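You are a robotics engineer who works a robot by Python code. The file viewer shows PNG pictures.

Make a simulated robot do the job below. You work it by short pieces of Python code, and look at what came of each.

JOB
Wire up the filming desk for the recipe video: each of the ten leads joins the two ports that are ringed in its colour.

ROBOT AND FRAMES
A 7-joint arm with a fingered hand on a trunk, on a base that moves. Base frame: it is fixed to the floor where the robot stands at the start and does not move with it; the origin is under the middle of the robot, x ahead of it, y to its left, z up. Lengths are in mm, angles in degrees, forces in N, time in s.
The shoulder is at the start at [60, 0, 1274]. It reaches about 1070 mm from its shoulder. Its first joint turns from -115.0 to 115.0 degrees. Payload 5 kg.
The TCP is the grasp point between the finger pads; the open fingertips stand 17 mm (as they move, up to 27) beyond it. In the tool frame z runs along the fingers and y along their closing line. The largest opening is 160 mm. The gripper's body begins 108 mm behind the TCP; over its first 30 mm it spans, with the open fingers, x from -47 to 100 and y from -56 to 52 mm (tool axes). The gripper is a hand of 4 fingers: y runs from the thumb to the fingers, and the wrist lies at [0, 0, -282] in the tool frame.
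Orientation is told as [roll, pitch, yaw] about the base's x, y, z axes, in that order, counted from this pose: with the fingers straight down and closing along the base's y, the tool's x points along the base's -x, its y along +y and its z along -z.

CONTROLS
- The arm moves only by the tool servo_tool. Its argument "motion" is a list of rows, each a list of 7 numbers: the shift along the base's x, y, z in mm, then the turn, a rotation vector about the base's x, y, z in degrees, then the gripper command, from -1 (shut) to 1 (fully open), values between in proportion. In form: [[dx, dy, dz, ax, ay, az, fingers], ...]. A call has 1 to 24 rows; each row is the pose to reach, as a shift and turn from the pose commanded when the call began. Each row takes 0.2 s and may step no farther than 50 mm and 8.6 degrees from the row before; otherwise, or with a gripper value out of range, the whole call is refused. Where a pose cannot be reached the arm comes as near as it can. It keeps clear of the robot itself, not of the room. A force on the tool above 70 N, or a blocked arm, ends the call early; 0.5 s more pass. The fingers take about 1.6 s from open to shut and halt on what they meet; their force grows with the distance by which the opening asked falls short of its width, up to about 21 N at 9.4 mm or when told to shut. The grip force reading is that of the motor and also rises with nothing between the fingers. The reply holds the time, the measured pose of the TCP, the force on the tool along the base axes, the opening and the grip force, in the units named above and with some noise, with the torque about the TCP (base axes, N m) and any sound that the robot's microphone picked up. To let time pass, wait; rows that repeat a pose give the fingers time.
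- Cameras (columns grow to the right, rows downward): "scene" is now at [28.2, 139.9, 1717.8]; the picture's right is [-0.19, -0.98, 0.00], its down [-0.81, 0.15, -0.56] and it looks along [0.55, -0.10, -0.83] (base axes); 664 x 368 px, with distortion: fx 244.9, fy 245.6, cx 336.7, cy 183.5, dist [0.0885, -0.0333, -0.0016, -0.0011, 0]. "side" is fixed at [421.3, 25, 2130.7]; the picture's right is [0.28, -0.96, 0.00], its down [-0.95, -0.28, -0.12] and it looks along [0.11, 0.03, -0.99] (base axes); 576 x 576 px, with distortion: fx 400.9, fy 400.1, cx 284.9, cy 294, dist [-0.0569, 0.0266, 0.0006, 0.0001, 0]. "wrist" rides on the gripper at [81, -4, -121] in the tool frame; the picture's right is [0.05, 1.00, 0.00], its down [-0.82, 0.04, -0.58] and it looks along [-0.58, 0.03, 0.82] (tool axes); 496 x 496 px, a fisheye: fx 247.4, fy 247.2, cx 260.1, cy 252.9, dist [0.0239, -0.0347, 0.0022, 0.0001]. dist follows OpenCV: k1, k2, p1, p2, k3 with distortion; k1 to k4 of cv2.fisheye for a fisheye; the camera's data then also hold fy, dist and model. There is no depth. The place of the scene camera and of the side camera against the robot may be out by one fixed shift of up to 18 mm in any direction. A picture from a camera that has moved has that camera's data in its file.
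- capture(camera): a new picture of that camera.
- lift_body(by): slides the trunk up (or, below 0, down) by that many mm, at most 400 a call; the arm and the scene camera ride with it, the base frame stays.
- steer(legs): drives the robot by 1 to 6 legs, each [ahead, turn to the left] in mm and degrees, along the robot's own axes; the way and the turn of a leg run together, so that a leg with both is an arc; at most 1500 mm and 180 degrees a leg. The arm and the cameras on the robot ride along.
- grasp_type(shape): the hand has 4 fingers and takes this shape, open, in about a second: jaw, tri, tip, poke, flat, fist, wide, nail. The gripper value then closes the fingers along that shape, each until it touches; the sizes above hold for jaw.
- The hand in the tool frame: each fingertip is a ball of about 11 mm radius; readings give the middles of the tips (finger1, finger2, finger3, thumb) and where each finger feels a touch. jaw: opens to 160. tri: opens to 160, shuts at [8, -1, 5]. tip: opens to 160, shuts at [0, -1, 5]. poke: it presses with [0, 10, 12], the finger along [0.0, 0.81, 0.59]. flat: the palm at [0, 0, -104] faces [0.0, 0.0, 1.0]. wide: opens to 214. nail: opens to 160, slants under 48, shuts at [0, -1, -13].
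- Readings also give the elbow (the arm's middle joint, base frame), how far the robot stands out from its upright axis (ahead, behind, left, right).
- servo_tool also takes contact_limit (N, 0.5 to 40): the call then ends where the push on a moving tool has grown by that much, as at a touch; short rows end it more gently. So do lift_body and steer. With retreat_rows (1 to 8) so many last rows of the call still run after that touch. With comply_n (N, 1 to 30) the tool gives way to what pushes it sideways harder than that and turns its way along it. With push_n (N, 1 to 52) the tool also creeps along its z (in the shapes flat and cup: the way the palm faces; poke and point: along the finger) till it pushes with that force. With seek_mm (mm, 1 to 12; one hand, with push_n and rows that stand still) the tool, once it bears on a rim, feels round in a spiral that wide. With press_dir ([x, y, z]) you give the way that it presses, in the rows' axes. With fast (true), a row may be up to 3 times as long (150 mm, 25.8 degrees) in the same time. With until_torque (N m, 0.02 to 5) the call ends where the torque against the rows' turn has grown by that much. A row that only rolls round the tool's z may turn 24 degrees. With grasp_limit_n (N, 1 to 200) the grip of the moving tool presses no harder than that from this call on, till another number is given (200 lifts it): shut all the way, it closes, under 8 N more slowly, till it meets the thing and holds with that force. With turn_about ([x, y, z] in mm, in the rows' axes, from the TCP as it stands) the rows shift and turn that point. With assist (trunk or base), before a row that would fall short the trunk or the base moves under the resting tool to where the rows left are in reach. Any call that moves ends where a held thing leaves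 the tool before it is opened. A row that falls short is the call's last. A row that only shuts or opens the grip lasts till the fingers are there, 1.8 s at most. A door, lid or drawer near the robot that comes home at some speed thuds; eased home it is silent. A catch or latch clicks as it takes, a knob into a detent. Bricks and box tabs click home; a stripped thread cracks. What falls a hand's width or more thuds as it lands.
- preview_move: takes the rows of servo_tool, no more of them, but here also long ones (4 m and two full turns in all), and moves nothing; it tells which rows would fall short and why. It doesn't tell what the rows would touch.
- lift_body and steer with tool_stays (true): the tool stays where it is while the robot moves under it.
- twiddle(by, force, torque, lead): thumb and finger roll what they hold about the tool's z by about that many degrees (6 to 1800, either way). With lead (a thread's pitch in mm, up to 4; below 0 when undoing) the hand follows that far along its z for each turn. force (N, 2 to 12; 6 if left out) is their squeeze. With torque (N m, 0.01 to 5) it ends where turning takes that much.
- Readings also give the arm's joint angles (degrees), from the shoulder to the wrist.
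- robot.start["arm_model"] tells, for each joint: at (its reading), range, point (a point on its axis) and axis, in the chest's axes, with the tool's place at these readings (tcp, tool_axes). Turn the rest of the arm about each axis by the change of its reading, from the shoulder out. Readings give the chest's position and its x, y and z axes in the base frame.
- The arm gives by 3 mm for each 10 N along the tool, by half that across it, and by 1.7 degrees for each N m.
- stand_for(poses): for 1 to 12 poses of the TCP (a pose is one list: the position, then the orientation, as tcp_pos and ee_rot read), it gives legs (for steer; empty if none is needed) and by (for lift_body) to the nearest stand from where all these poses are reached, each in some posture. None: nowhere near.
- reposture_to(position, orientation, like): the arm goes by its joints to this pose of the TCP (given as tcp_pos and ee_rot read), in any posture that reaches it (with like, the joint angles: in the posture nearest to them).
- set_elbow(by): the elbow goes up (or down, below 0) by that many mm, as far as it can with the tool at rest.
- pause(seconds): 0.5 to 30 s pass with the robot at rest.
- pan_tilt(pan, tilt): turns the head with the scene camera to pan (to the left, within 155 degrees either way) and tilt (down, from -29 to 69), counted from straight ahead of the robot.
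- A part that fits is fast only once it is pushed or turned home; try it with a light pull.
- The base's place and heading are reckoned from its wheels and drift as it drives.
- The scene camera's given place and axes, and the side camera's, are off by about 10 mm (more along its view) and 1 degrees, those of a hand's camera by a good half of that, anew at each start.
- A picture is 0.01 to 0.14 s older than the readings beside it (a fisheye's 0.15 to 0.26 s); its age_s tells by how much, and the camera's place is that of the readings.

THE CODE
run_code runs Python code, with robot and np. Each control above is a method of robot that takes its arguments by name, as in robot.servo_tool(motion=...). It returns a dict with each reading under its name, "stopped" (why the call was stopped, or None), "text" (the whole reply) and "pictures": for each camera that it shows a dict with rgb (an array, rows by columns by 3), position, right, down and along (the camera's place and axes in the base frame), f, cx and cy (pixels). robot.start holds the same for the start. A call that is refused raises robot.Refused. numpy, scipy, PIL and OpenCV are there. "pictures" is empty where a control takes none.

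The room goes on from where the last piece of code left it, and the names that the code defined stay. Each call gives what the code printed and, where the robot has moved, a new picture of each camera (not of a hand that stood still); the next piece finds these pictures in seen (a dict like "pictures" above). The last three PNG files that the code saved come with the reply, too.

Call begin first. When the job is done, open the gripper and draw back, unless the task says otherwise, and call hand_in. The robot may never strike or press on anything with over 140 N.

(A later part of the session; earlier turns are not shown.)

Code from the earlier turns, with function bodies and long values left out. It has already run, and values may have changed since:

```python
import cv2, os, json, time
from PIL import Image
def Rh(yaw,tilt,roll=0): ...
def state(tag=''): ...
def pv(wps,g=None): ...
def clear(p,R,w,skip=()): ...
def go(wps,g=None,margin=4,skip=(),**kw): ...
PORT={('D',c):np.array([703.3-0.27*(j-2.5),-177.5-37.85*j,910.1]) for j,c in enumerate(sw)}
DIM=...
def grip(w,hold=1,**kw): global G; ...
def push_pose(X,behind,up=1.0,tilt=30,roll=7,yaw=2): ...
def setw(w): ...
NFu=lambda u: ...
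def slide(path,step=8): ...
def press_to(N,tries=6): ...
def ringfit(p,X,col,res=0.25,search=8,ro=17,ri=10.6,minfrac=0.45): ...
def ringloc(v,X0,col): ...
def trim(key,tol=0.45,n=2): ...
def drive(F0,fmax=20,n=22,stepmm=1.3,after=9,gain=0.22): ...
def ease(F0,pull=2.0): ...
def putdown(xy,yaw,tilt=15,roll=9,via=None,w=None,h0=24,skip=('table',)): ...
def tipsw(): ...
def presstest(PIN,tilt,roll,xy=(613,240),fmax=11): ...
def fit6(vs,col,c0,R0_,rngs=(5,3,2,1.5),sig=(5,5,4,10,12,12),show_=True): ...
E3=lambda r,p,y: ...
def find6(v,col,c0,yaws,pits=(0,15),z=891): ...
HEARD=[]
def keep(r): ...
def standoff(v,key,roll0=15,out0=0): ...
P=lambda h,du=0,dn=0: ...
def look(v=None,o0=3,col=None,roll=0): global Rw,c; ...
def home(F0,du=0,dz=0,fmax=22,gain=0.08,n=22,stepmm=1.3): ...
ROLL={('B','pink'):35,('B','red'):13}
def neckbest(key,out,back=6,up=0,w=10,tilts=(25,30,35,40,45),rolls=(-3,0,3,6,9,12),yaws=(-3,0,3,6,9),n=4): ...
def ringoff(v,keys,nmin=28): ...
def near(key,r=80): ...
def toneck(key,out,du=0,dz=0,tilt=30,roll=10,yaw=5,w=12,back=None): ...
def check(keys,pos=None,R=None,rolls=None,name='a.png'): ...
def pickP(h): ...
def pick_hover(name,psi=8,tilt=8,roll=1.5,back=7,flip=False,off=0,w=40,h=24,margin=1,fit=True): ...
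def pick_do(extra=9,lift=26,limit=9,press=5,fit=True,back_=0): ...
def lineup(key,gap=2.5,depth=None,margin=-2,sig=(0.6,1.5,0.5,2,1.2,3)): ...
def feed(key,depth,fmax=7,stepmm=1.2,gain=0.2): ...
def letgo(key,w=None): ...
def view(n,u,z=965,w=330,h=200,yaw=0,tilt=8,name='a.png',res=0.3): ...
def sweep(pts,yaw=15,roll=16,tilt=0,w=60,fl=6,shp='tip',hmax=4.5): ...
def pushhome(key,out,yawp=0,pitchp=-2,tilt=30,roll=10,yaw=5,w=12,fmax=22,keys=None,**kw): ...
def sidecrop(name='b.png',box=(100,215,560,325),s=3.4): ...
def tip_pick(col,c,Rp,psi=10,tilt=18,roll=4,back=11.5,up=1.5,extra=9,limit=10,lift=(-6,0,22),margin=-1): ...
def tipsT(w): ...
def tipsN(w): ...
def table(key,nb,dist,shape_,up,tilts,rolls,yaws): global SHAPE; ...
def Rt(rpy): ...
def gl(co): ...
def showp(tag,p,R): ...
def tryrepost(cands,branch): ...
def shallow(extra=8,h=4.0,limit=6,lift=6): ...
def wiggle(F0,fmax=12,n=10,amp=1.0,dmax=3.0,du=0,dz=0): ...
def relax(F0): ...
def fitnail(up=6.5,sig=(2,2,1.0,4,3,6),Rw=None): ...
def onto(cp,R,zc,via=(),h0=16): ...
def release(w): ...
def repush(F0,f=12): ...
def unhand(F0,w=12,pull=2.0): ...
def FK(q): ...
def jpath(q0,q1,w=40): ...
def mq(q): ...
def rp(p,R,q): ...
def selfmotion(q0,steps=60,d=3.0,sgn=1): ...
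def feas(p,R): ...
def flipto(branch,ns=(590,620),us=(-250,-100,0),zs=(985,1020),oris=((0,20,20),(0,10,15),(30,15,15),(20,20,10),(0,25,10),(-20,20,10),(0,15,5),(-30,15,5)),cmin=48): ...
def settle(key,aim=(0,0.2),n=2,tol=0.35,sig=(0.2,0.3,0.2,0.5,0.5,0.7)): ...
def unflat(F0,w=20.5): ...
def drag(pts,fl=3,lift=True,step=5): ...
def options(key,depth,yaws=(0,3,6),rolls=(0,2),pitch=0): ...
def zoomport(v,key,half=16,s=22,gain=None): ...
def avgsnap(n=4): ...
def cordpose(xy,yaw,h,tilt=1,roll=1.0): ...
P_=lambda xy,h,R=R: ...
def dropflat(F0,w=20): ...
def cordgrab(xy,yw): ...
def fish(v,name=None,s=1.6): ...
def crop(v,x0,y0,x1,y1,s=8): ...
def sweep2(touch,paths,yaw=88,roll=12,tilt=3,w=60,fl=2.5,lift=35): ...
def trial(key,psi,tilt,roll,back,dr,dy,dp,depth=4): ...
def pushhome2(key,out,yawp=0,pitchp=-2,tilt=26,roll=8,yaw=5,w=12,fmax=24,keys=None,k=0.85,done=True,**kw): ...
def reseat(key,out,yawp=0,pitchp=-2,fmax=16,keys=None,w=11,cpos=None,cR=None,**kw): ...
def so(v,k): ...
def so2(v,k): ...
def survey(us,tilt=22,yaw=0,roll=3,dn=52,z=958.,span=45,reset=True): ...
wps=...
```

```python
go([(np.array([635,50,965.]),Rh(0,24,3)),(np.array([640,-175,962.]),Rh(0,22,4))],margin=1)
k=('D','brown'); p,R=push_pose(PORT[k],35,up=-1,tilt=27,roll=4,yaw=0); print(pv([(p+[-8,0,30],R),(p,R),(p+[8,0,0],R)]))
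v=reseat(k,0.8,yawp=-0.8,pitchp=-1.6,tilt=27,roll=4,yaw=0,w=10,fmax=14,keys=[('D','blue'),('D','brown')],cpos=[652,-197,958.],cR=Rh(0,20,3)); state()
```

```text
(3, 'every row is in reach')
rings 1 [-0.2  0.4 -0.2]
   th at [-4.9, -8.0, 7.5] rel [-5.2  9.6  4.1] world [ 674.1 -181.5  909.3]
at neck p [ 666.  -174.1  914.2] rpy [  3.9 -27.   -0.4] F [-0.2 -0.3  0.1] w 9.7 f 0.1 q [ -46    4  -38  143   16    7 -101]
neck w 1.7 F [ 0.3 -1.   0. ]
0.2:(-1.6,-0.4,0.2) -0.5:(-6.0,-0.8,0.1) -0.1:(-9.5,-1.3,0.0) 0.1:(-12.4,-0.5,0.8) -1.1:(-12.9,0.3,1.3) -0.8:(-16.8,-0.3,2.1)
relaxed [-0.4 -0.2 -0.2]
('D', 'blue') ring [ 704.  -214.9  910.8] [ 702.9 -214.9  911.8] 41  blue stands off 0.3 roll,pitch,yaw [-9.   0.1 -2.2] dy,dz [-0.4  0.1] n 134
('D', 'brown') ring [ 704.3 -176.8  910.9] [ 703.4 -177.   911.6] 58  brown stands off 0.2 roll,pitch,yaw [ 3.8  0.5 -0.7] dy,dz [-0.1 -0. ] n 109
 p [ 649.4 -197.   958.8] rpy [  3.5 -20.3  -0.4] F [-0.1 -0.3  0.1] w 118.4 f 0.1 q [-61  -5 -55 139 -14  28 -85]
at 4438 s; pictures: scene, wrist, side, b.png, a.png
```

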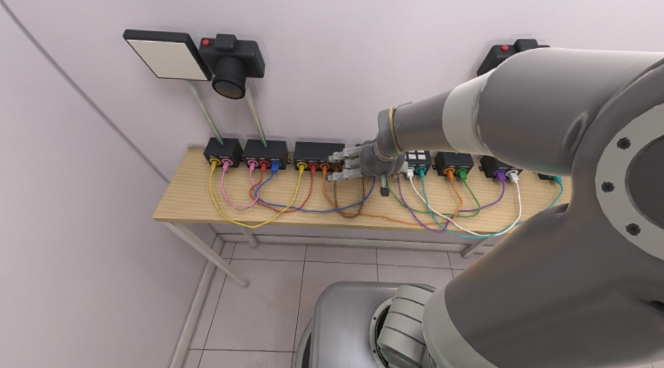

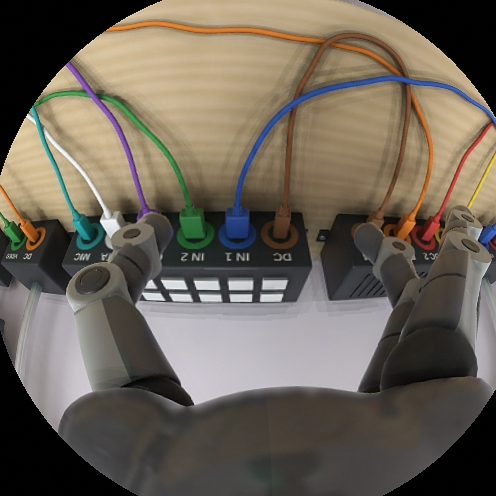

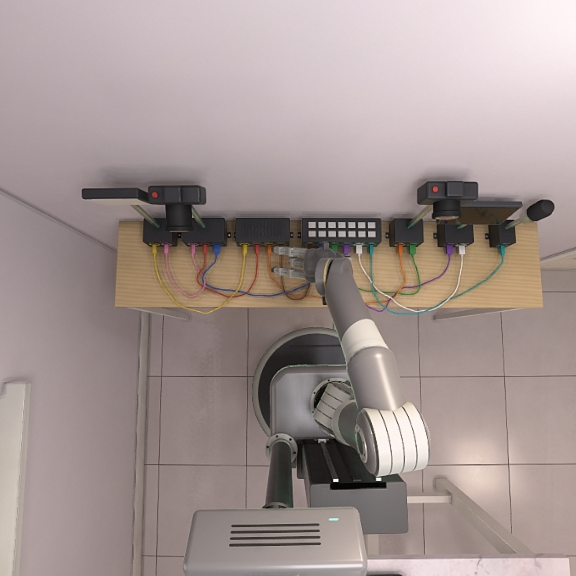

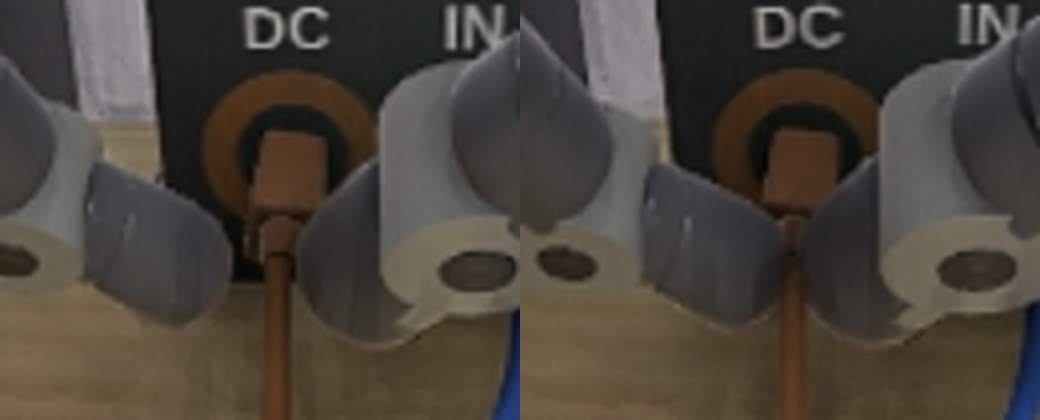

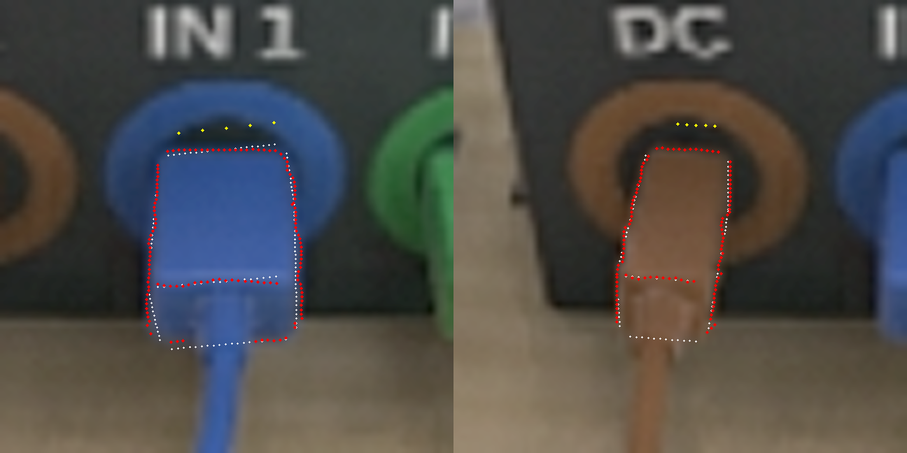

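```python
ROLL[('D','blue')]=-3
setw(40); go([(np.array([645,-100,960.]),Rh(3,23,8))],margin=1)
v=reseat(('C','brown'),0.6,yawp=0.1,pitchp=-1.2,tilt=26,roll=10,yaw=5,w=11,fmax=14,keys=[('C','brown'),('C','orange')],cpos=[653,-70,958.],cR=Rh(0,21,3))
v=reseat(('C','orange'),1.1,yawp=-0.5,pitchp=-1.3,tilt=29,roll=2,yaw=6,w=10,fmax=15,keys=[('C','brown'),('C','orange'),('C','red')],cpos=[653,-52,958.],cR=Rh(0,21,3)); state()
```

```text
rings 2 [-0.5 -1.1 -0.4]
at neck p [666.9 -89.1 913.6] rpy [ 10.  -26.1   4.8] F [-0.1 -0.  -0.1] w 11.2 f 0.0 q [ -53    8  -38  140   54   13 -138]
neck w 5.0 F [-0.5 -3.1  0.2]
0.1:(-2.0,-2.7,0.3) 0.4:(-4.5,-3.8,0.3) 0.5:(-6.8,-4.2,0.3) 1.3:(-10.3,-3.5,0.5) 1.4:(-12.1,-3.8,0.4) 1.6:(-16.2,-3.5,0.0)
relaxed [-0.7 -1.9  0.5]
('C', 'brown') ring [704.9 -88.9 908.9] [702.9 -88.9 910.6] 57  brown stands off -0.2 roll,pitch,yaw [12.8  0.3  0.8] dy,dz [-0.2 -0. ] n 105
('C', 'orange') ring [705.2 -51.1 909. ] [704.  -51.3 910. ] 59  orange stands off 1.4 roll,pitch,yaw [ 7.9 -0.4 -0.8] dy,dz [-0.1 -0. ] n 111
rings 2 [-0.4 -0.6  0.7]
   th at [-7.0, -8.8, 5.2] rel [-7.2  8.8  1.3] world [676.4 -57.1 911.4]
at neck p [666.6 -49.4 913.1] rpy [  2.  -28.8   5.5] F [-0.6 -0.6  0. ] w 9.7 f 0.0 q [-72  11 -46 138 -14   8 -56]
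neck w 5.2 F [-0.3 -2.2  0.3]
0.3:(-4.6,-2.5,0.0) 0.7:(-7.6,-2.8,-0.4) 2.3:(-8.6,-2.7,-0.4) 2.4:(-10.4,-2.4,-0.9) 2.6:(-13.1,-1.8,-0.7) 2.3:(-18.2,-1.5,-0.7)
relaxed [-0.9 -1.5 -0.2]
('C', 'brown') ring [704.9 -88.8 910. ] [703.1 -88.5 911.5] 56  brown stands off -0.1 roll,pitch,yaw [13.3  0.   0.6] dy,dz [-0.1  0. ] n 99
('C', 'orange') ring [705.2 -51.1 910.2] [704.6 -51.1 910.7] 59  orange stands off 0.1 roll,pitch,yaw [ 4.6 -0.1 -0.9] dy,dz [0.1 0.1] n 111
('C', 'red') ring [705.5 -13.1 910.3] [704.8 -13.3 910.9] 58  red stands off 0.6 roll,pitch,yaw [10.5 -2.7  1. ] dy,dz [-0.2 -0.1] n 112
 p [652.5 -52.6 958. ] rpy [  2.7 -21.1  -0.2] F [0.4 0.  0. ] w 120.1 f 0.0 q [-80   5 -54 132 -15  29 -64]
at 4497 s; pictures: scene, wrist, side, b.png, a.png
```

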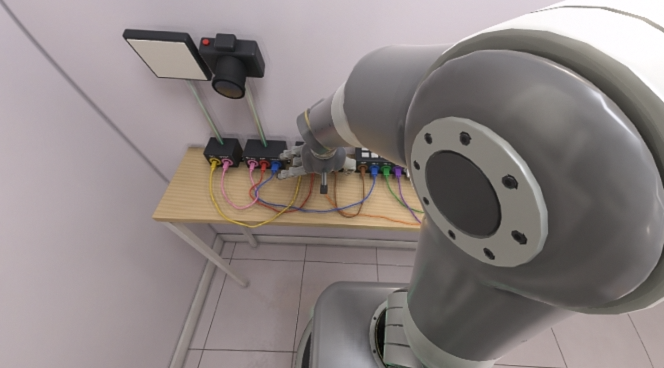

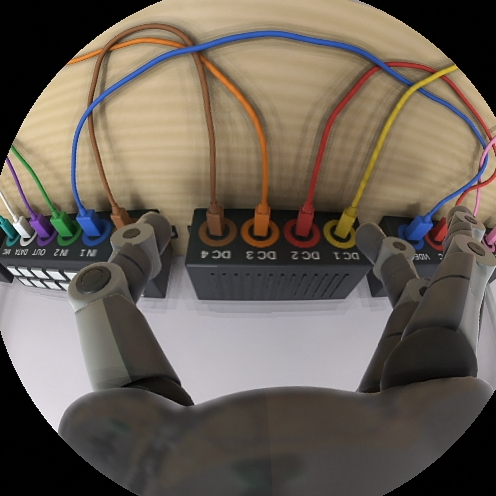

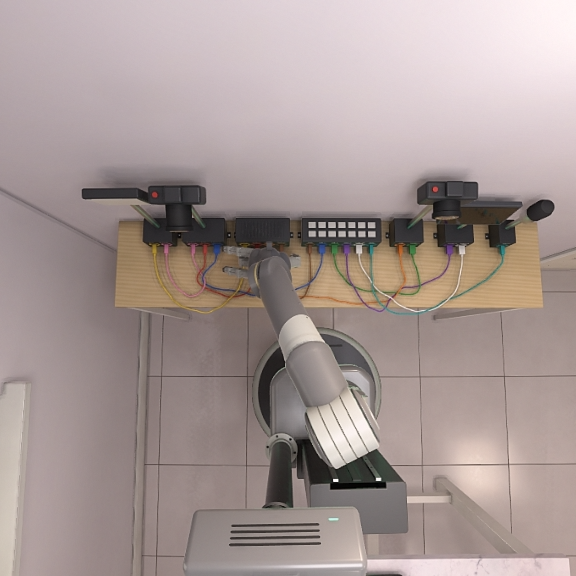

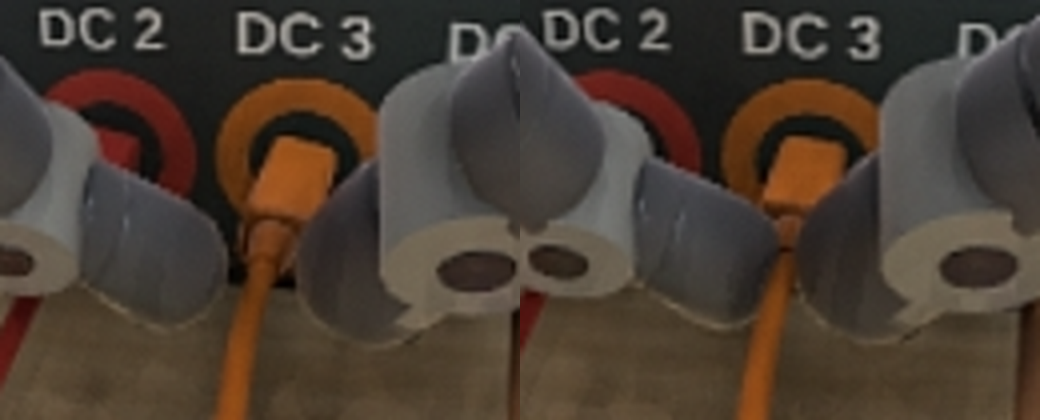

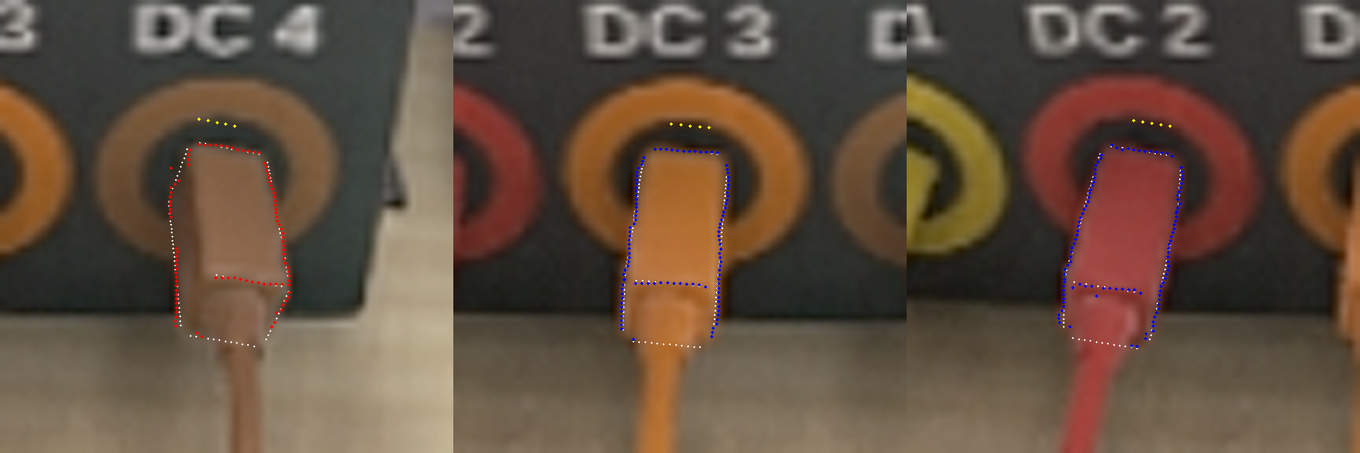

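```python
v=reseat(('C','red'),0.7,yawp=0.6,pitchp=-2.5,tilt=36,roll=5,yaw=1.5,w=10,fmax=15,keys=[('C','orange'),('C','red'),('C','yellow')],cpos=[653,-14,958.],cR=Rh(0,21,3))
setw(40); go([(np.array([642,100,960.]),Rh(3,30,8))],margin=1)
v=reseat(('B','blue'),0.6,yawp=-3,pitchp=-0.5,tilt=34,roll=10,yaw=4,w=11,fmax=15,keys=[('B','blue'),('B','red')],cpos=[654,128,958.],cR=Rh(0,26,3)); state()
```

```text
rings 3 [-0.4 -1.2 -0.2]
   th at [-7.8, -9.0, 7.3] rel [-7.4  8.8  2.4] world [677.4 -20.7 910.6]
at neck p [666.4 -12.8 912.5] rpy [  5.2 -36.    1.1] F [-0.1 -0.4  0.2] w 10.3 f 0.0 q [-94  21 -63 140 -32  -4 -20]
neck w 4.7 F [-0.7  0.1  0.8]
0.3:(-2.8,0.2,0.8) 0.6:(-6.8,-0.1,0.6) 0.8:(-7.7,0.5,0.0) -0.6:(-10.4,0.2,-0.6) -0.4:(-12.6,1.4,-1.3) -0.3:(-15.6,0.4,-1.5)
relaxed [-0.5  0.2  0.2]
('C', 'orange') ring [705.2 -50.8 910.1] [704.3 -50.6 910.8] 57  orange stands off 0.6 roll,pitch,yaw [10.6  0.5 -1.4] dy,dz [-0.1 -0. ] n 102
('C', 'red') ring [705.5 -12.9 910.1] [704.4 -13.  911. ] 57  red stands off 0.2 roll,pitch,yaw [17.3  1.  -0. ] dy,dz [0.2 0. ] n 112
('C', 'yellow') ring [705.8  24.9 910.2] [705.3  24.7 910.6] 58  yellow stands off 0.2 roll,pitch,yaw [34.3 -1.8 -1.3] dy,dz [0.1 0. ] n 111
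rings 2 [-0.2 -0.7  1.2]
   th at [-6.9, -10.1, 10.5] rel [-6.8  8.5  4.7] world [677.6 104.7 908.1]
at neck p [664.9 112.2 914. ] rpy [ 10.  -34.    3.6] F [-1.7 -1.1  0.6] w 10.6 f 0.0 q [-83  22 -41 128 -18   4 -32]
neck w 2.5 F [-1.7 -0.9 -0.2]
1.4:(-3.3,-1.5,-0.3) 1.5:(-5.7,-0.7,0.4) 1.7:(-8.1,-0.4,0.3) 1.8:(-9.9,-0.6,-0.1) 0.9:(-14.7,-1.2,0.6) 1.0:(-17.2,-0.6,0.6)
relaxed [-1.6 -0.2  0.2]
('B', 'blue') ring [706.4 110.2 910.8] [706.1 110.2 911.1] 41  blue stands off 0.7 roll,pitch,yaw [ 5.  -0.5  0.2] dy,dz [0.3 0.1] n 135
('B', 'red') ring [706.7 148.  910.9] [706.3 147.9 911.2] 58  red stands off 1.0 roll,pitch,yaw [ 8.4 -2.8 -1. ] dy,dz [-0.1 -0. ] n 112
 p [655.9 128.9 958.6] rpy [  3.2 -26.3   0. ] F [ 0.1 -0.   0.3] w 118.5 f 0.0 q [-82  20 -38 116 -19  33 -42]
at 4558 s; pictures: scene, wrist, side, b.png, a.png
```

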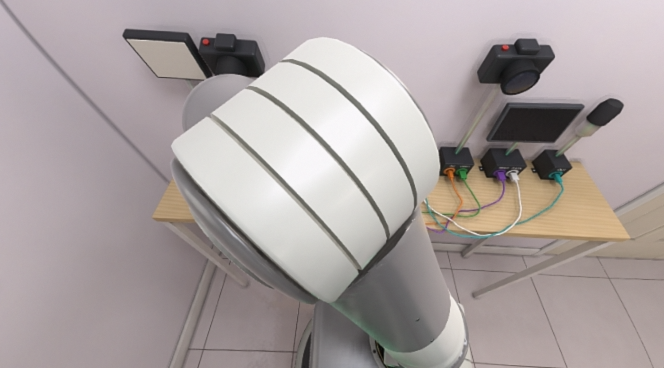

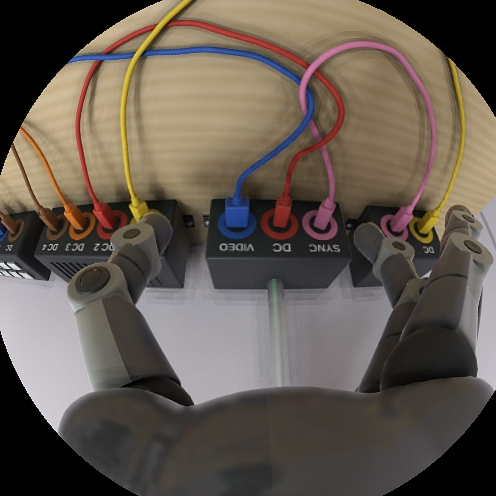

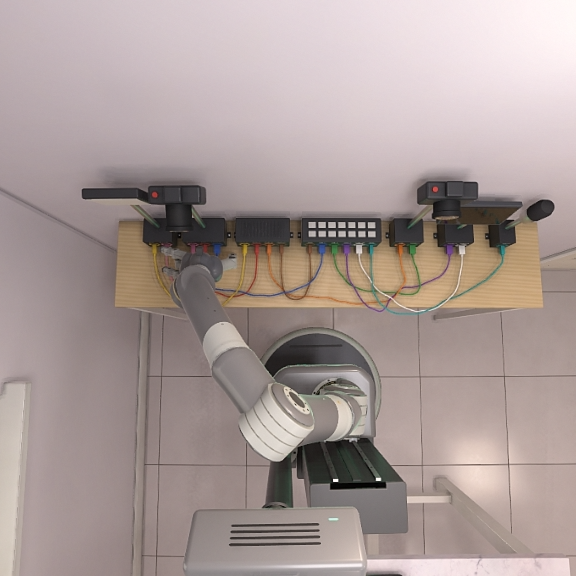

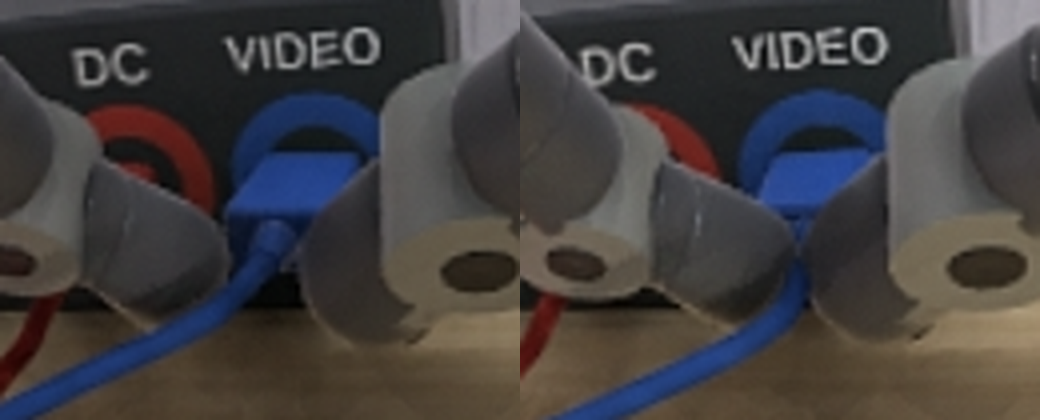

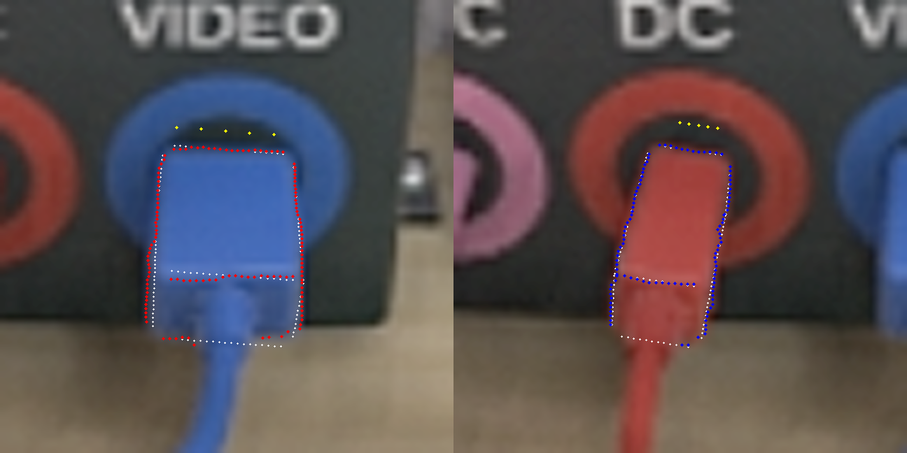

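```python
ROLL[('B','blue')]=0
v=reseat(('B','red'),1.1,yawp=-0.8,pitchp=-2.6,tilt=40,roll=6,yaw=0,w=10,fmax=15,keys=[('B','blue'),('B','red'),('B','pink')],cpos=[654,147,958.],cR=Rh(0,26,3)); state()
```

```text
rings 2 [-0.3  0.5  1.3]
at neck p [668.2 149.1 912.6] rpy [  6.2 -39.7  -0.7] F [-0.5  0.2  0.7] w 9.3 f 0.1 q [-99  34 -52 122 -25   9 -13]
neck w 1.1 F [-0.2 -0.9 -0.3]
0.6:(-3.3,-1.2,-0.5) 0.8:(-6.4,-1.3,-0.6) 1.9:(-7.7,-1.7,-0.8) 2.2:(-10.8,-2.4,-0.4) 2.4:(-13.2,-2.6,-1.0) 2.6:(-15.8,-2.9,-1.1)
relaxed [-2.  -0.6  0. ]
('B', 'blue') ring [706.4 109.9 910.1] [704.3 110.2 911.6] 45  blue stands off 0.9 roll,pitch,yaw [2.7 0.3 0.5] dy,dz [-0.1  0.1] n 135
('B', 'red') ring [706.7 147.7 910.1] [706.5 147.6 910.3] 58  red stands off 0.1 roll,pitch,yaw [ 7.9 -0.4 -0.6] dy,dz [0. 0.] n 112
('B', 'pink') ring [706.9 185.5 910.2] [706.4 185.3 910.6] 58  pink stands off -0.3 roll,pitch,yaw [36.  -1.6  0.2] dy,dz [0.1 0.1] n 112
 p [654.3 147.3 958.3] rpy [  2.8 -26.4   0.3] F [-0.1 -0.6 -0. ] w 117.3 f 0.1 q [-83  22 -38 113 -18  34 -42]
at 4589 s; pictures: scene, wrist, side, b.png, a.png
```

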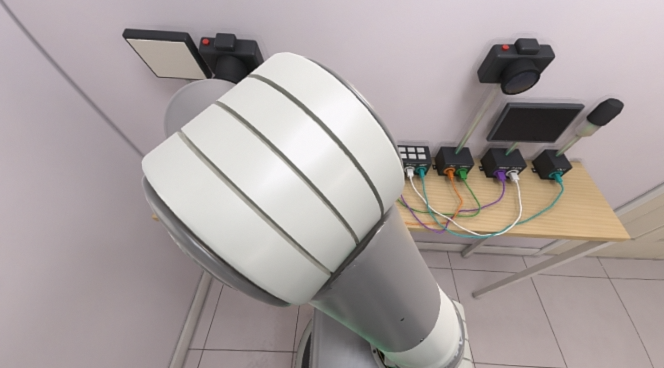

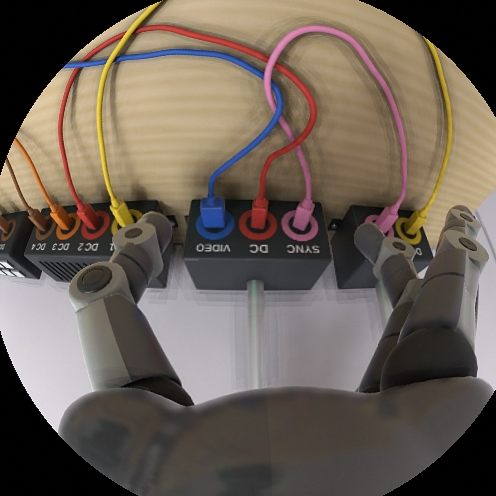

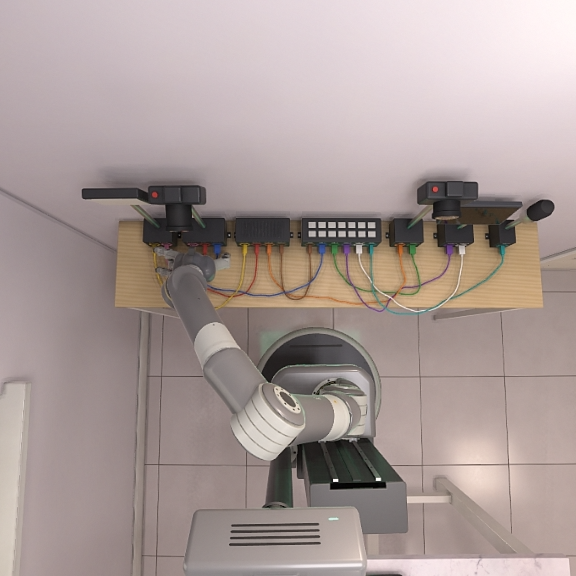

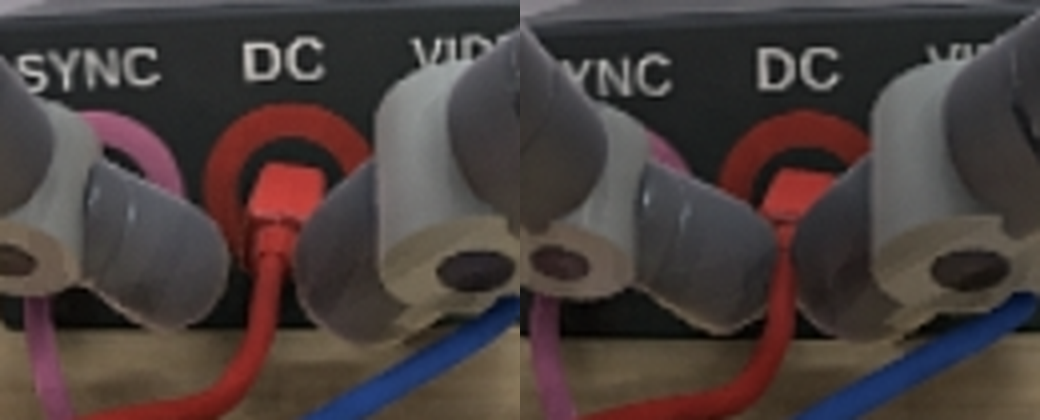

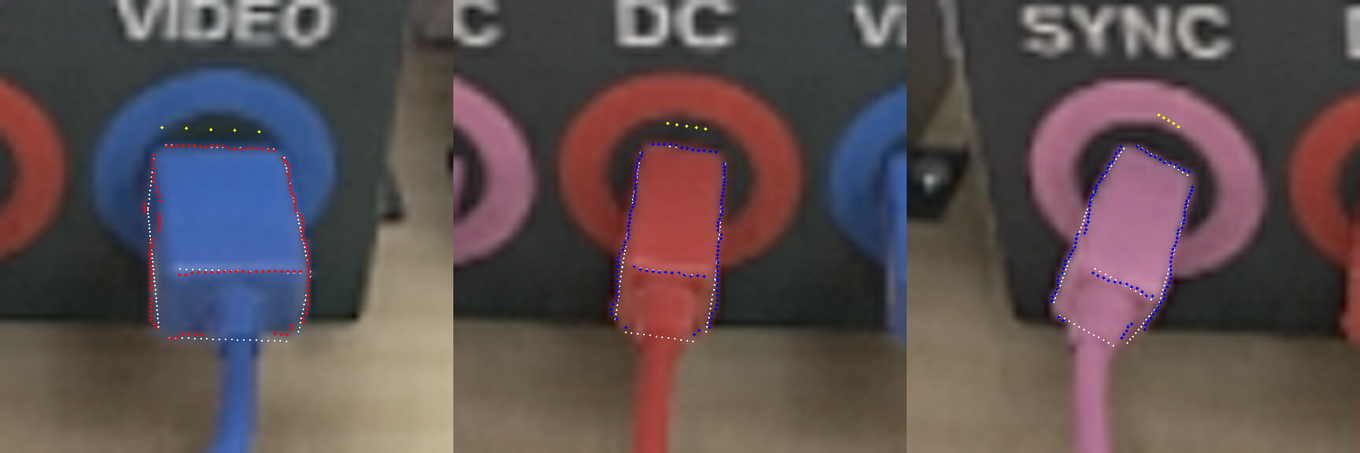

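```python
survey([262,280,296],tilt=26)
survey([190,170,150,130,115,100],tilt=26)
survey([30,10,-10,-30,-55,-75,-95],tilt=21)
survey([-175,-200,-225,-250],tilt=21); state()
```

```text
('A', 'pink') median [ 0.2  8.4 -0.4  0.7 -0.8  0.2  0.2] new [0.8, 0.2, 0.2] old [0.2, 0.2, -0.1]
('A', 'yellow') median [ 0.4  7.6 -1.7  1.4  0.   0.   0.4] new [0.3, 0.4] old [0.5, 0.4]
('B', 'blue') median [ 0.9  1.7 -0.2  0.3 -0.8  0.2  0.6] new [0.9, 0.8, 1.0, 1.0] old [0.7, 0.5, 0.6, 0.7]
('B', 'red') median [-0.   8.4 -0.3 -0.6 -0.1  0.   0. ] new [-0.1, -0.4, 0.1, 0.1, -0.0] old [-0.0, -0.3, -0.1, 0.2, -0.0]
('B', 'pink') median [-0.  33.7 -1.2  0.2 -0.6  0.2 -0.2] new [-0.0, -0.1, -0.0] old [-0.2, -0.2, -0.2]
('C', 'brown') median [-0.1 11.9 -0.3  0.2  0.1  0.   0.1] new [-0.1, 0.1, -0.2] old [0.2, 0.1, -0.1]
('C', 'orange') median [-0.1  9.7 -1.  -0.7 -0.2  0.1 -0. ] new [-0.3, -0.0, 0.2, -0.1] old [-0.1, 0.0, 0.2, -0.1]
('C', 'red') median [-0.1 16.2 -0.   0.   0.4 -0.   0. ] new [-0.2, -0.6, -0.1, -0.1, -0.1] old [0.1, -0.3, 0.1, -0.1, 0.0]
('C', 'yellow') median [ 0.1 33.7 -2.1 -1.1  0.2  0.   0.3] new [0.1, 0.2, 0.1] old [0.2, 0.3, 0.4]
('D', 'purple') median [-1.1 -0.  -3.6  1.3  2.1 -0.3 -0.4] new [-1.1] old [-0.4]
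('D', 'green') median [ 0.8 -1.   1.1 -0.5 -0.6  0.2  0.6] new [0.9, 0.8] old [0.7, 0.5]
('D', 'blue') median [ 0.  -2.5 -0.7 -0.8  0.1  0.1  0. ] new [-0.9, 0.6, 0.4, -0.3] old [-0.3, 0.3, 0.3, -0.3]
('D', 'brown') median [-0.1  7.3 -1.8 -0.6 -0.3  0.1  0.1] new [0.1, -0.3] old [0.4, -0.3]
 p [ 651.6 -249.7  959. ] rpy [  3.1 -20.9  -0.1] F [ 0.1 -0.3 -0. ] w 127.8 f 0.0 q [-60  -7 -62 139 -13  28 -95]
at 4630 s; pictures: scene, wrist, side
```

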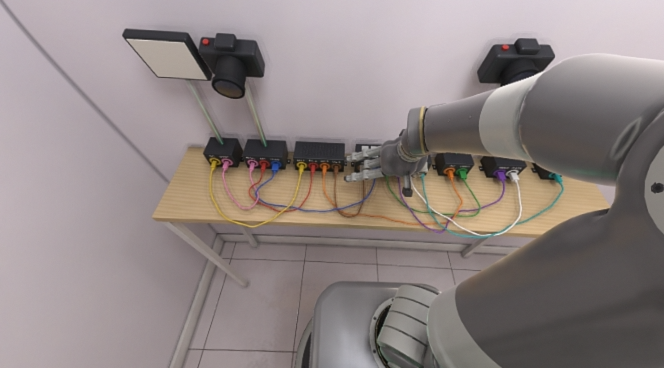

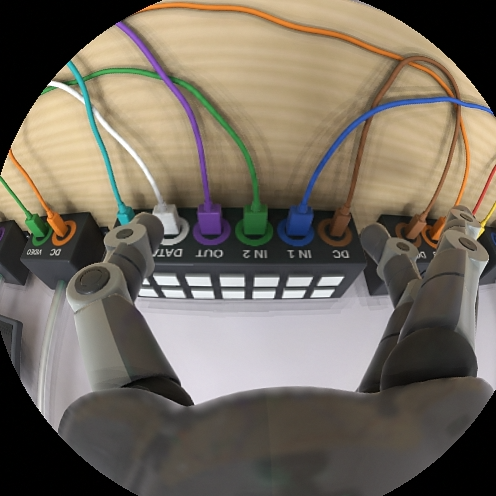

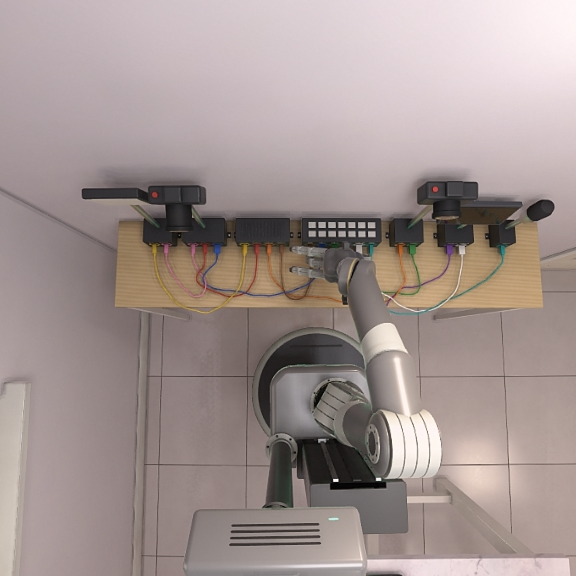

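```python
wps=[(np.array([610,-230,1000.]),Rh(0,12,3)),(np.array([540,-150,1090.]),Rh(0,-10,0)),(np.array([500,-120,1130.]),Rh(0,-22,0))]
print([feas(*w) for w in wps],pv(wps))
print([clear(*w,160) for w in wps])
```

```text
[{1: np.float64(9.29141736355922), -1: np.float64(8.246880649751603)}, {1: np.float64(10.770664993985804), -1: np.float64(10.766139786438856)}, {1: np.float64(13.486035924678589), -1: np.float64(13.483145884551334)}] (8, 'every row is in reach')
[(84.1, 'th', 'rDwhite'), (162.6, 'wrist', 'wall'), (144.4, 'wrist', 'wall')]
at 4630 s; pictures: scene, wrist, side
```

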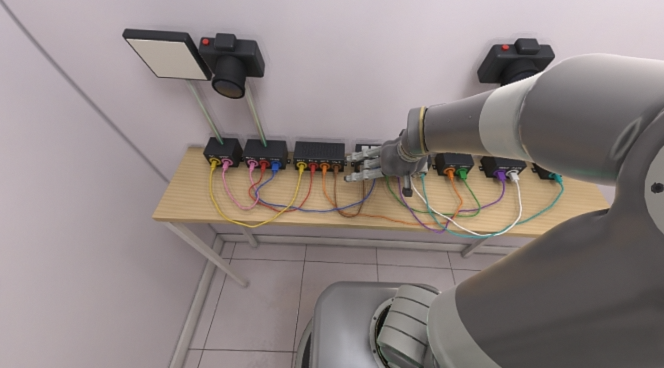

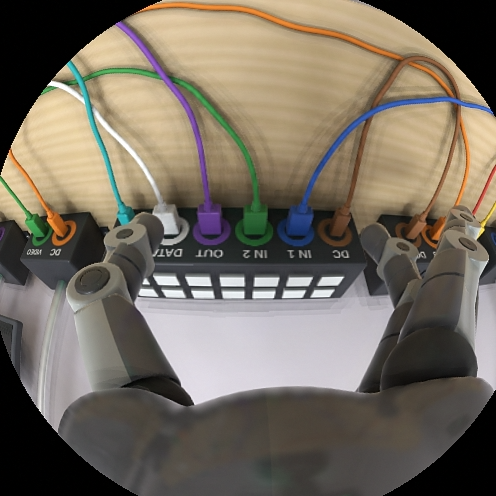

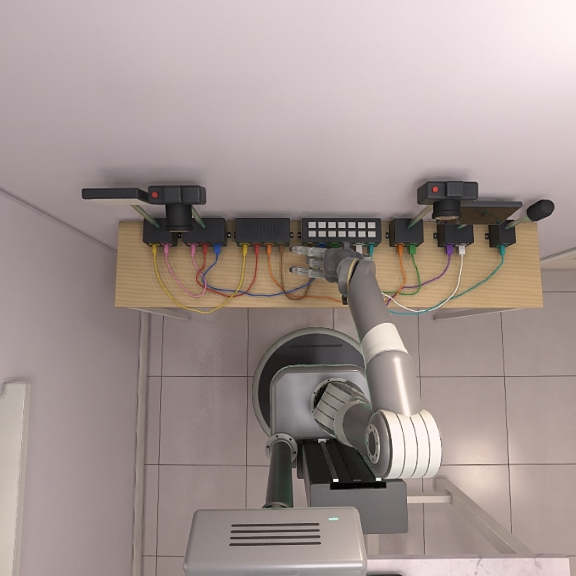

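```python
go(wps[:2],margin=10); grip(160,hold=2); h0=len(HEARD); r=robot.pause(seconds=10); keep(r); state('clear'); print(r['text'][:600]); print(HEARD[h0:])
a=robot.start['pictures']['side']['rgb']; b=robot.capture(camera='side')['pictures']['side']['rgb']
Image.fromarray(np.vstack([cv2.resize(x[170:335,70:570],None,fx=3,fy=3,interpolation=cv2.INTER_CUBIC) for x in (a,b)])).save('a.png')
a=robot.start['pictures']['scene']['rgb']; b=robot.capture(camera='scene')['pictures']['scene']['rgb']
Image.fromarray(np.vstack([cv2.resize(x[20:260,110:640],None,fx=2.5,fy=2.5,interpolation=cv2.INTER_CUBIC) for x in (a,b)])).save('b.png')
```

```text
clear p [ 541.5 -149.  1090.4] rpy [-0.1  9.9 -0.2] F [0. 0. 0.] w 158.7 f 0.1 q [-56 -10 -38 119 -31  94 -98]
clock: 4643.1
tcp_pos: [561.6, 7.6, 1090.4]
ee_rot: [-0.1, 9.9, 16.0]
wrist_force: [-0.1, -0.1, 0.1]
mean force: [0.01, 0.05, 0.0]
moment: [0.01, 0.03, 0.0]
grip_width: 158.7
finger_force: 0.1
shape: tip
fingertips: [[29.1, 125.1, -14.8], [-0.4, 91.2, 5.6], [-30.3, 125.1, -15.6], [-0.1, -93.5, 4.1]]
joint angles: [-55.9, -9.5, -37.9, 118.8, -30.7, 93.5, -97.7]
elbow: [303.3, -207.6, 1472.9]
trunk travel left (down, up): [-696.0, 294.0]
robot x, y, heading: [231.4, -187.6, 17.0]
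stands out: [473.0, 302.0, 345.0, 345.0]
chest position: [231.0, -186.4, 1086.4]
chest axes: [[0.957, 0.2901, 0.0], [
[]
at 4643 s; pictures: scene, wrist, side, a.png, b.png
```

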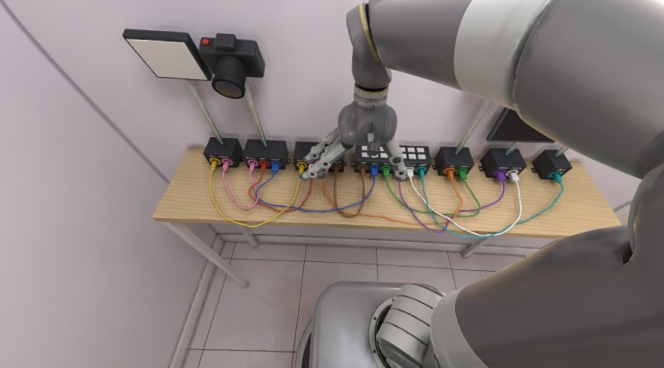

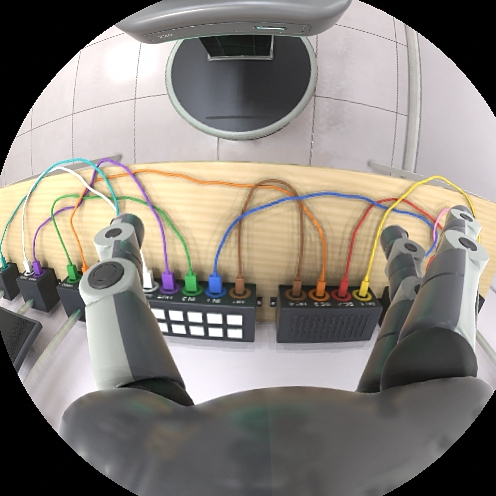

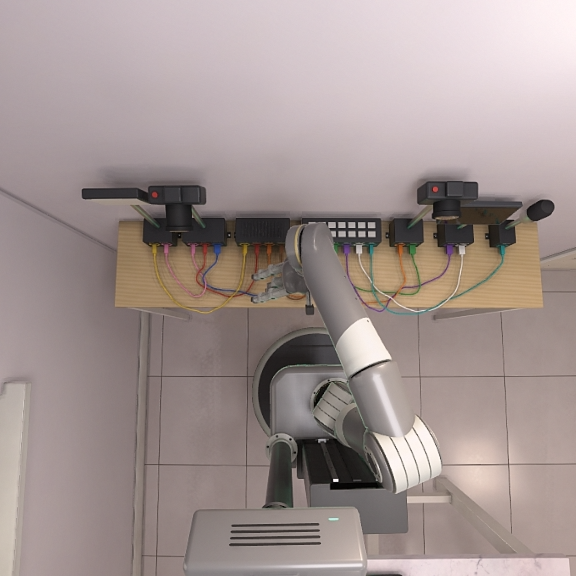

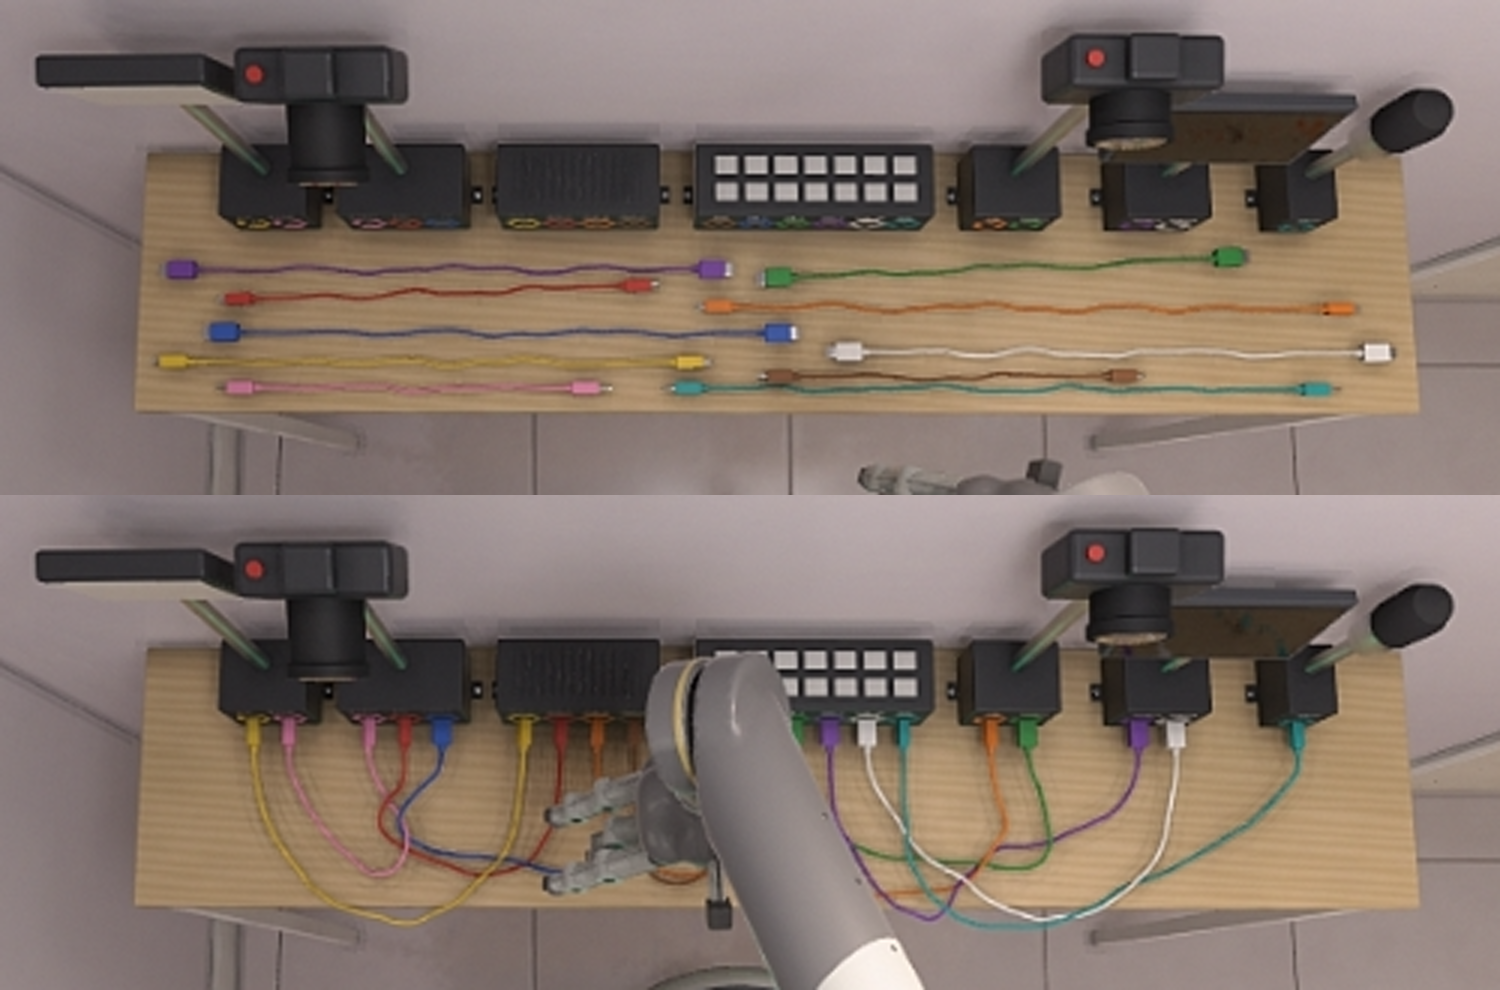

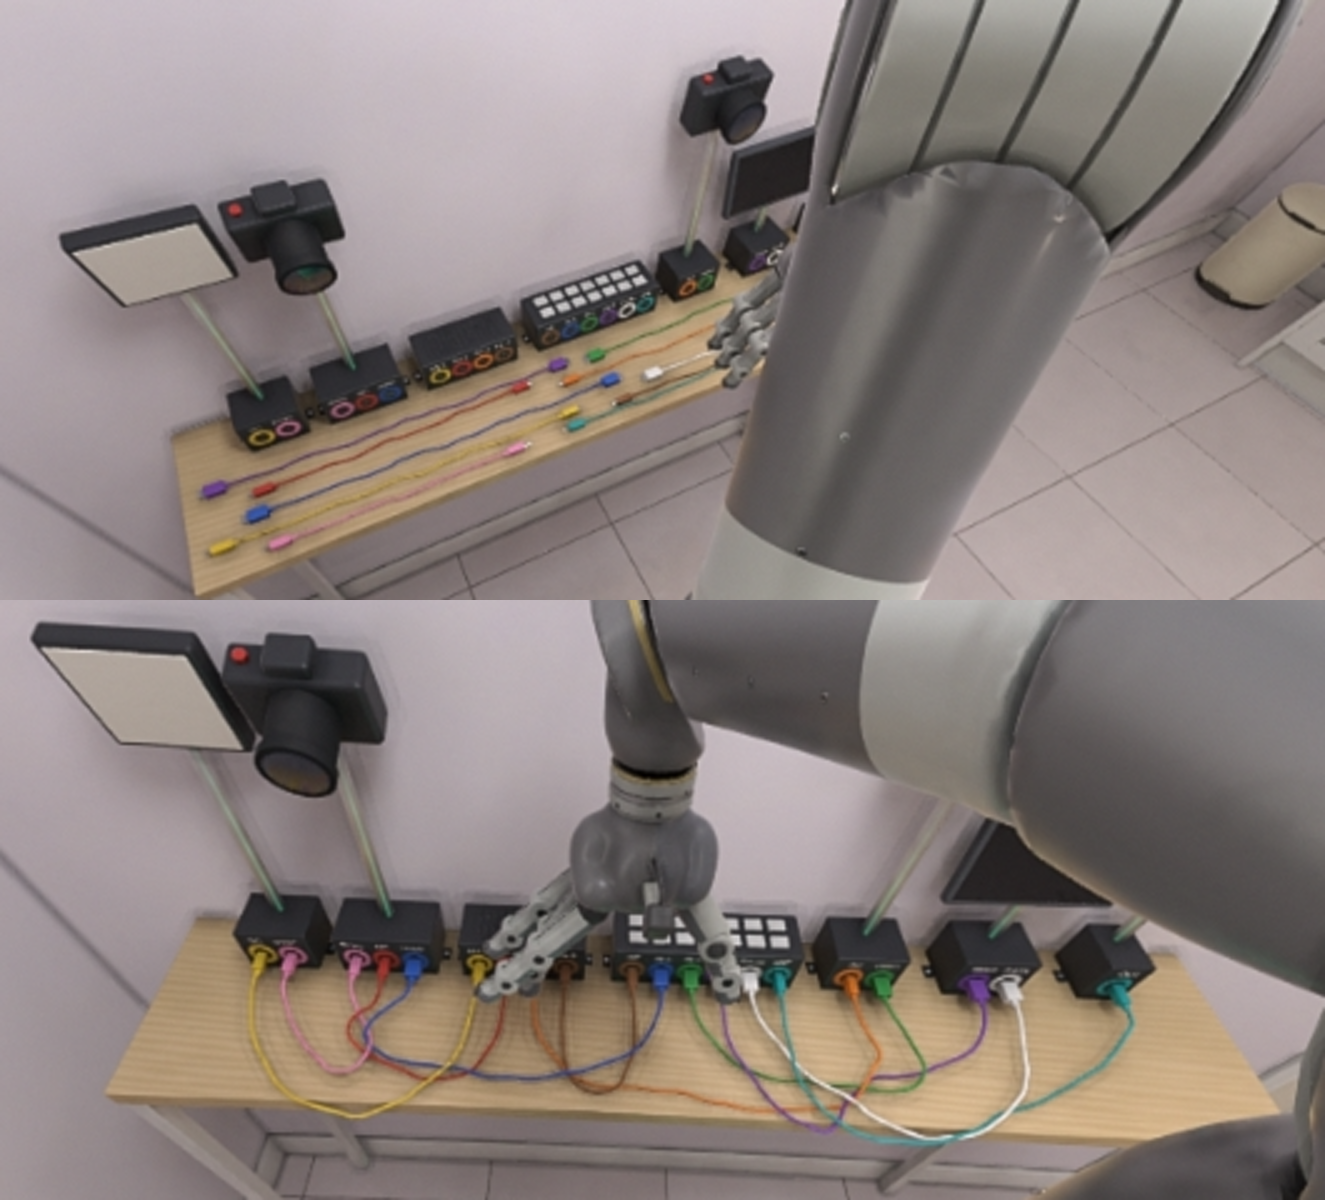

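Request:
hand_in()

```text
Handed in.
```

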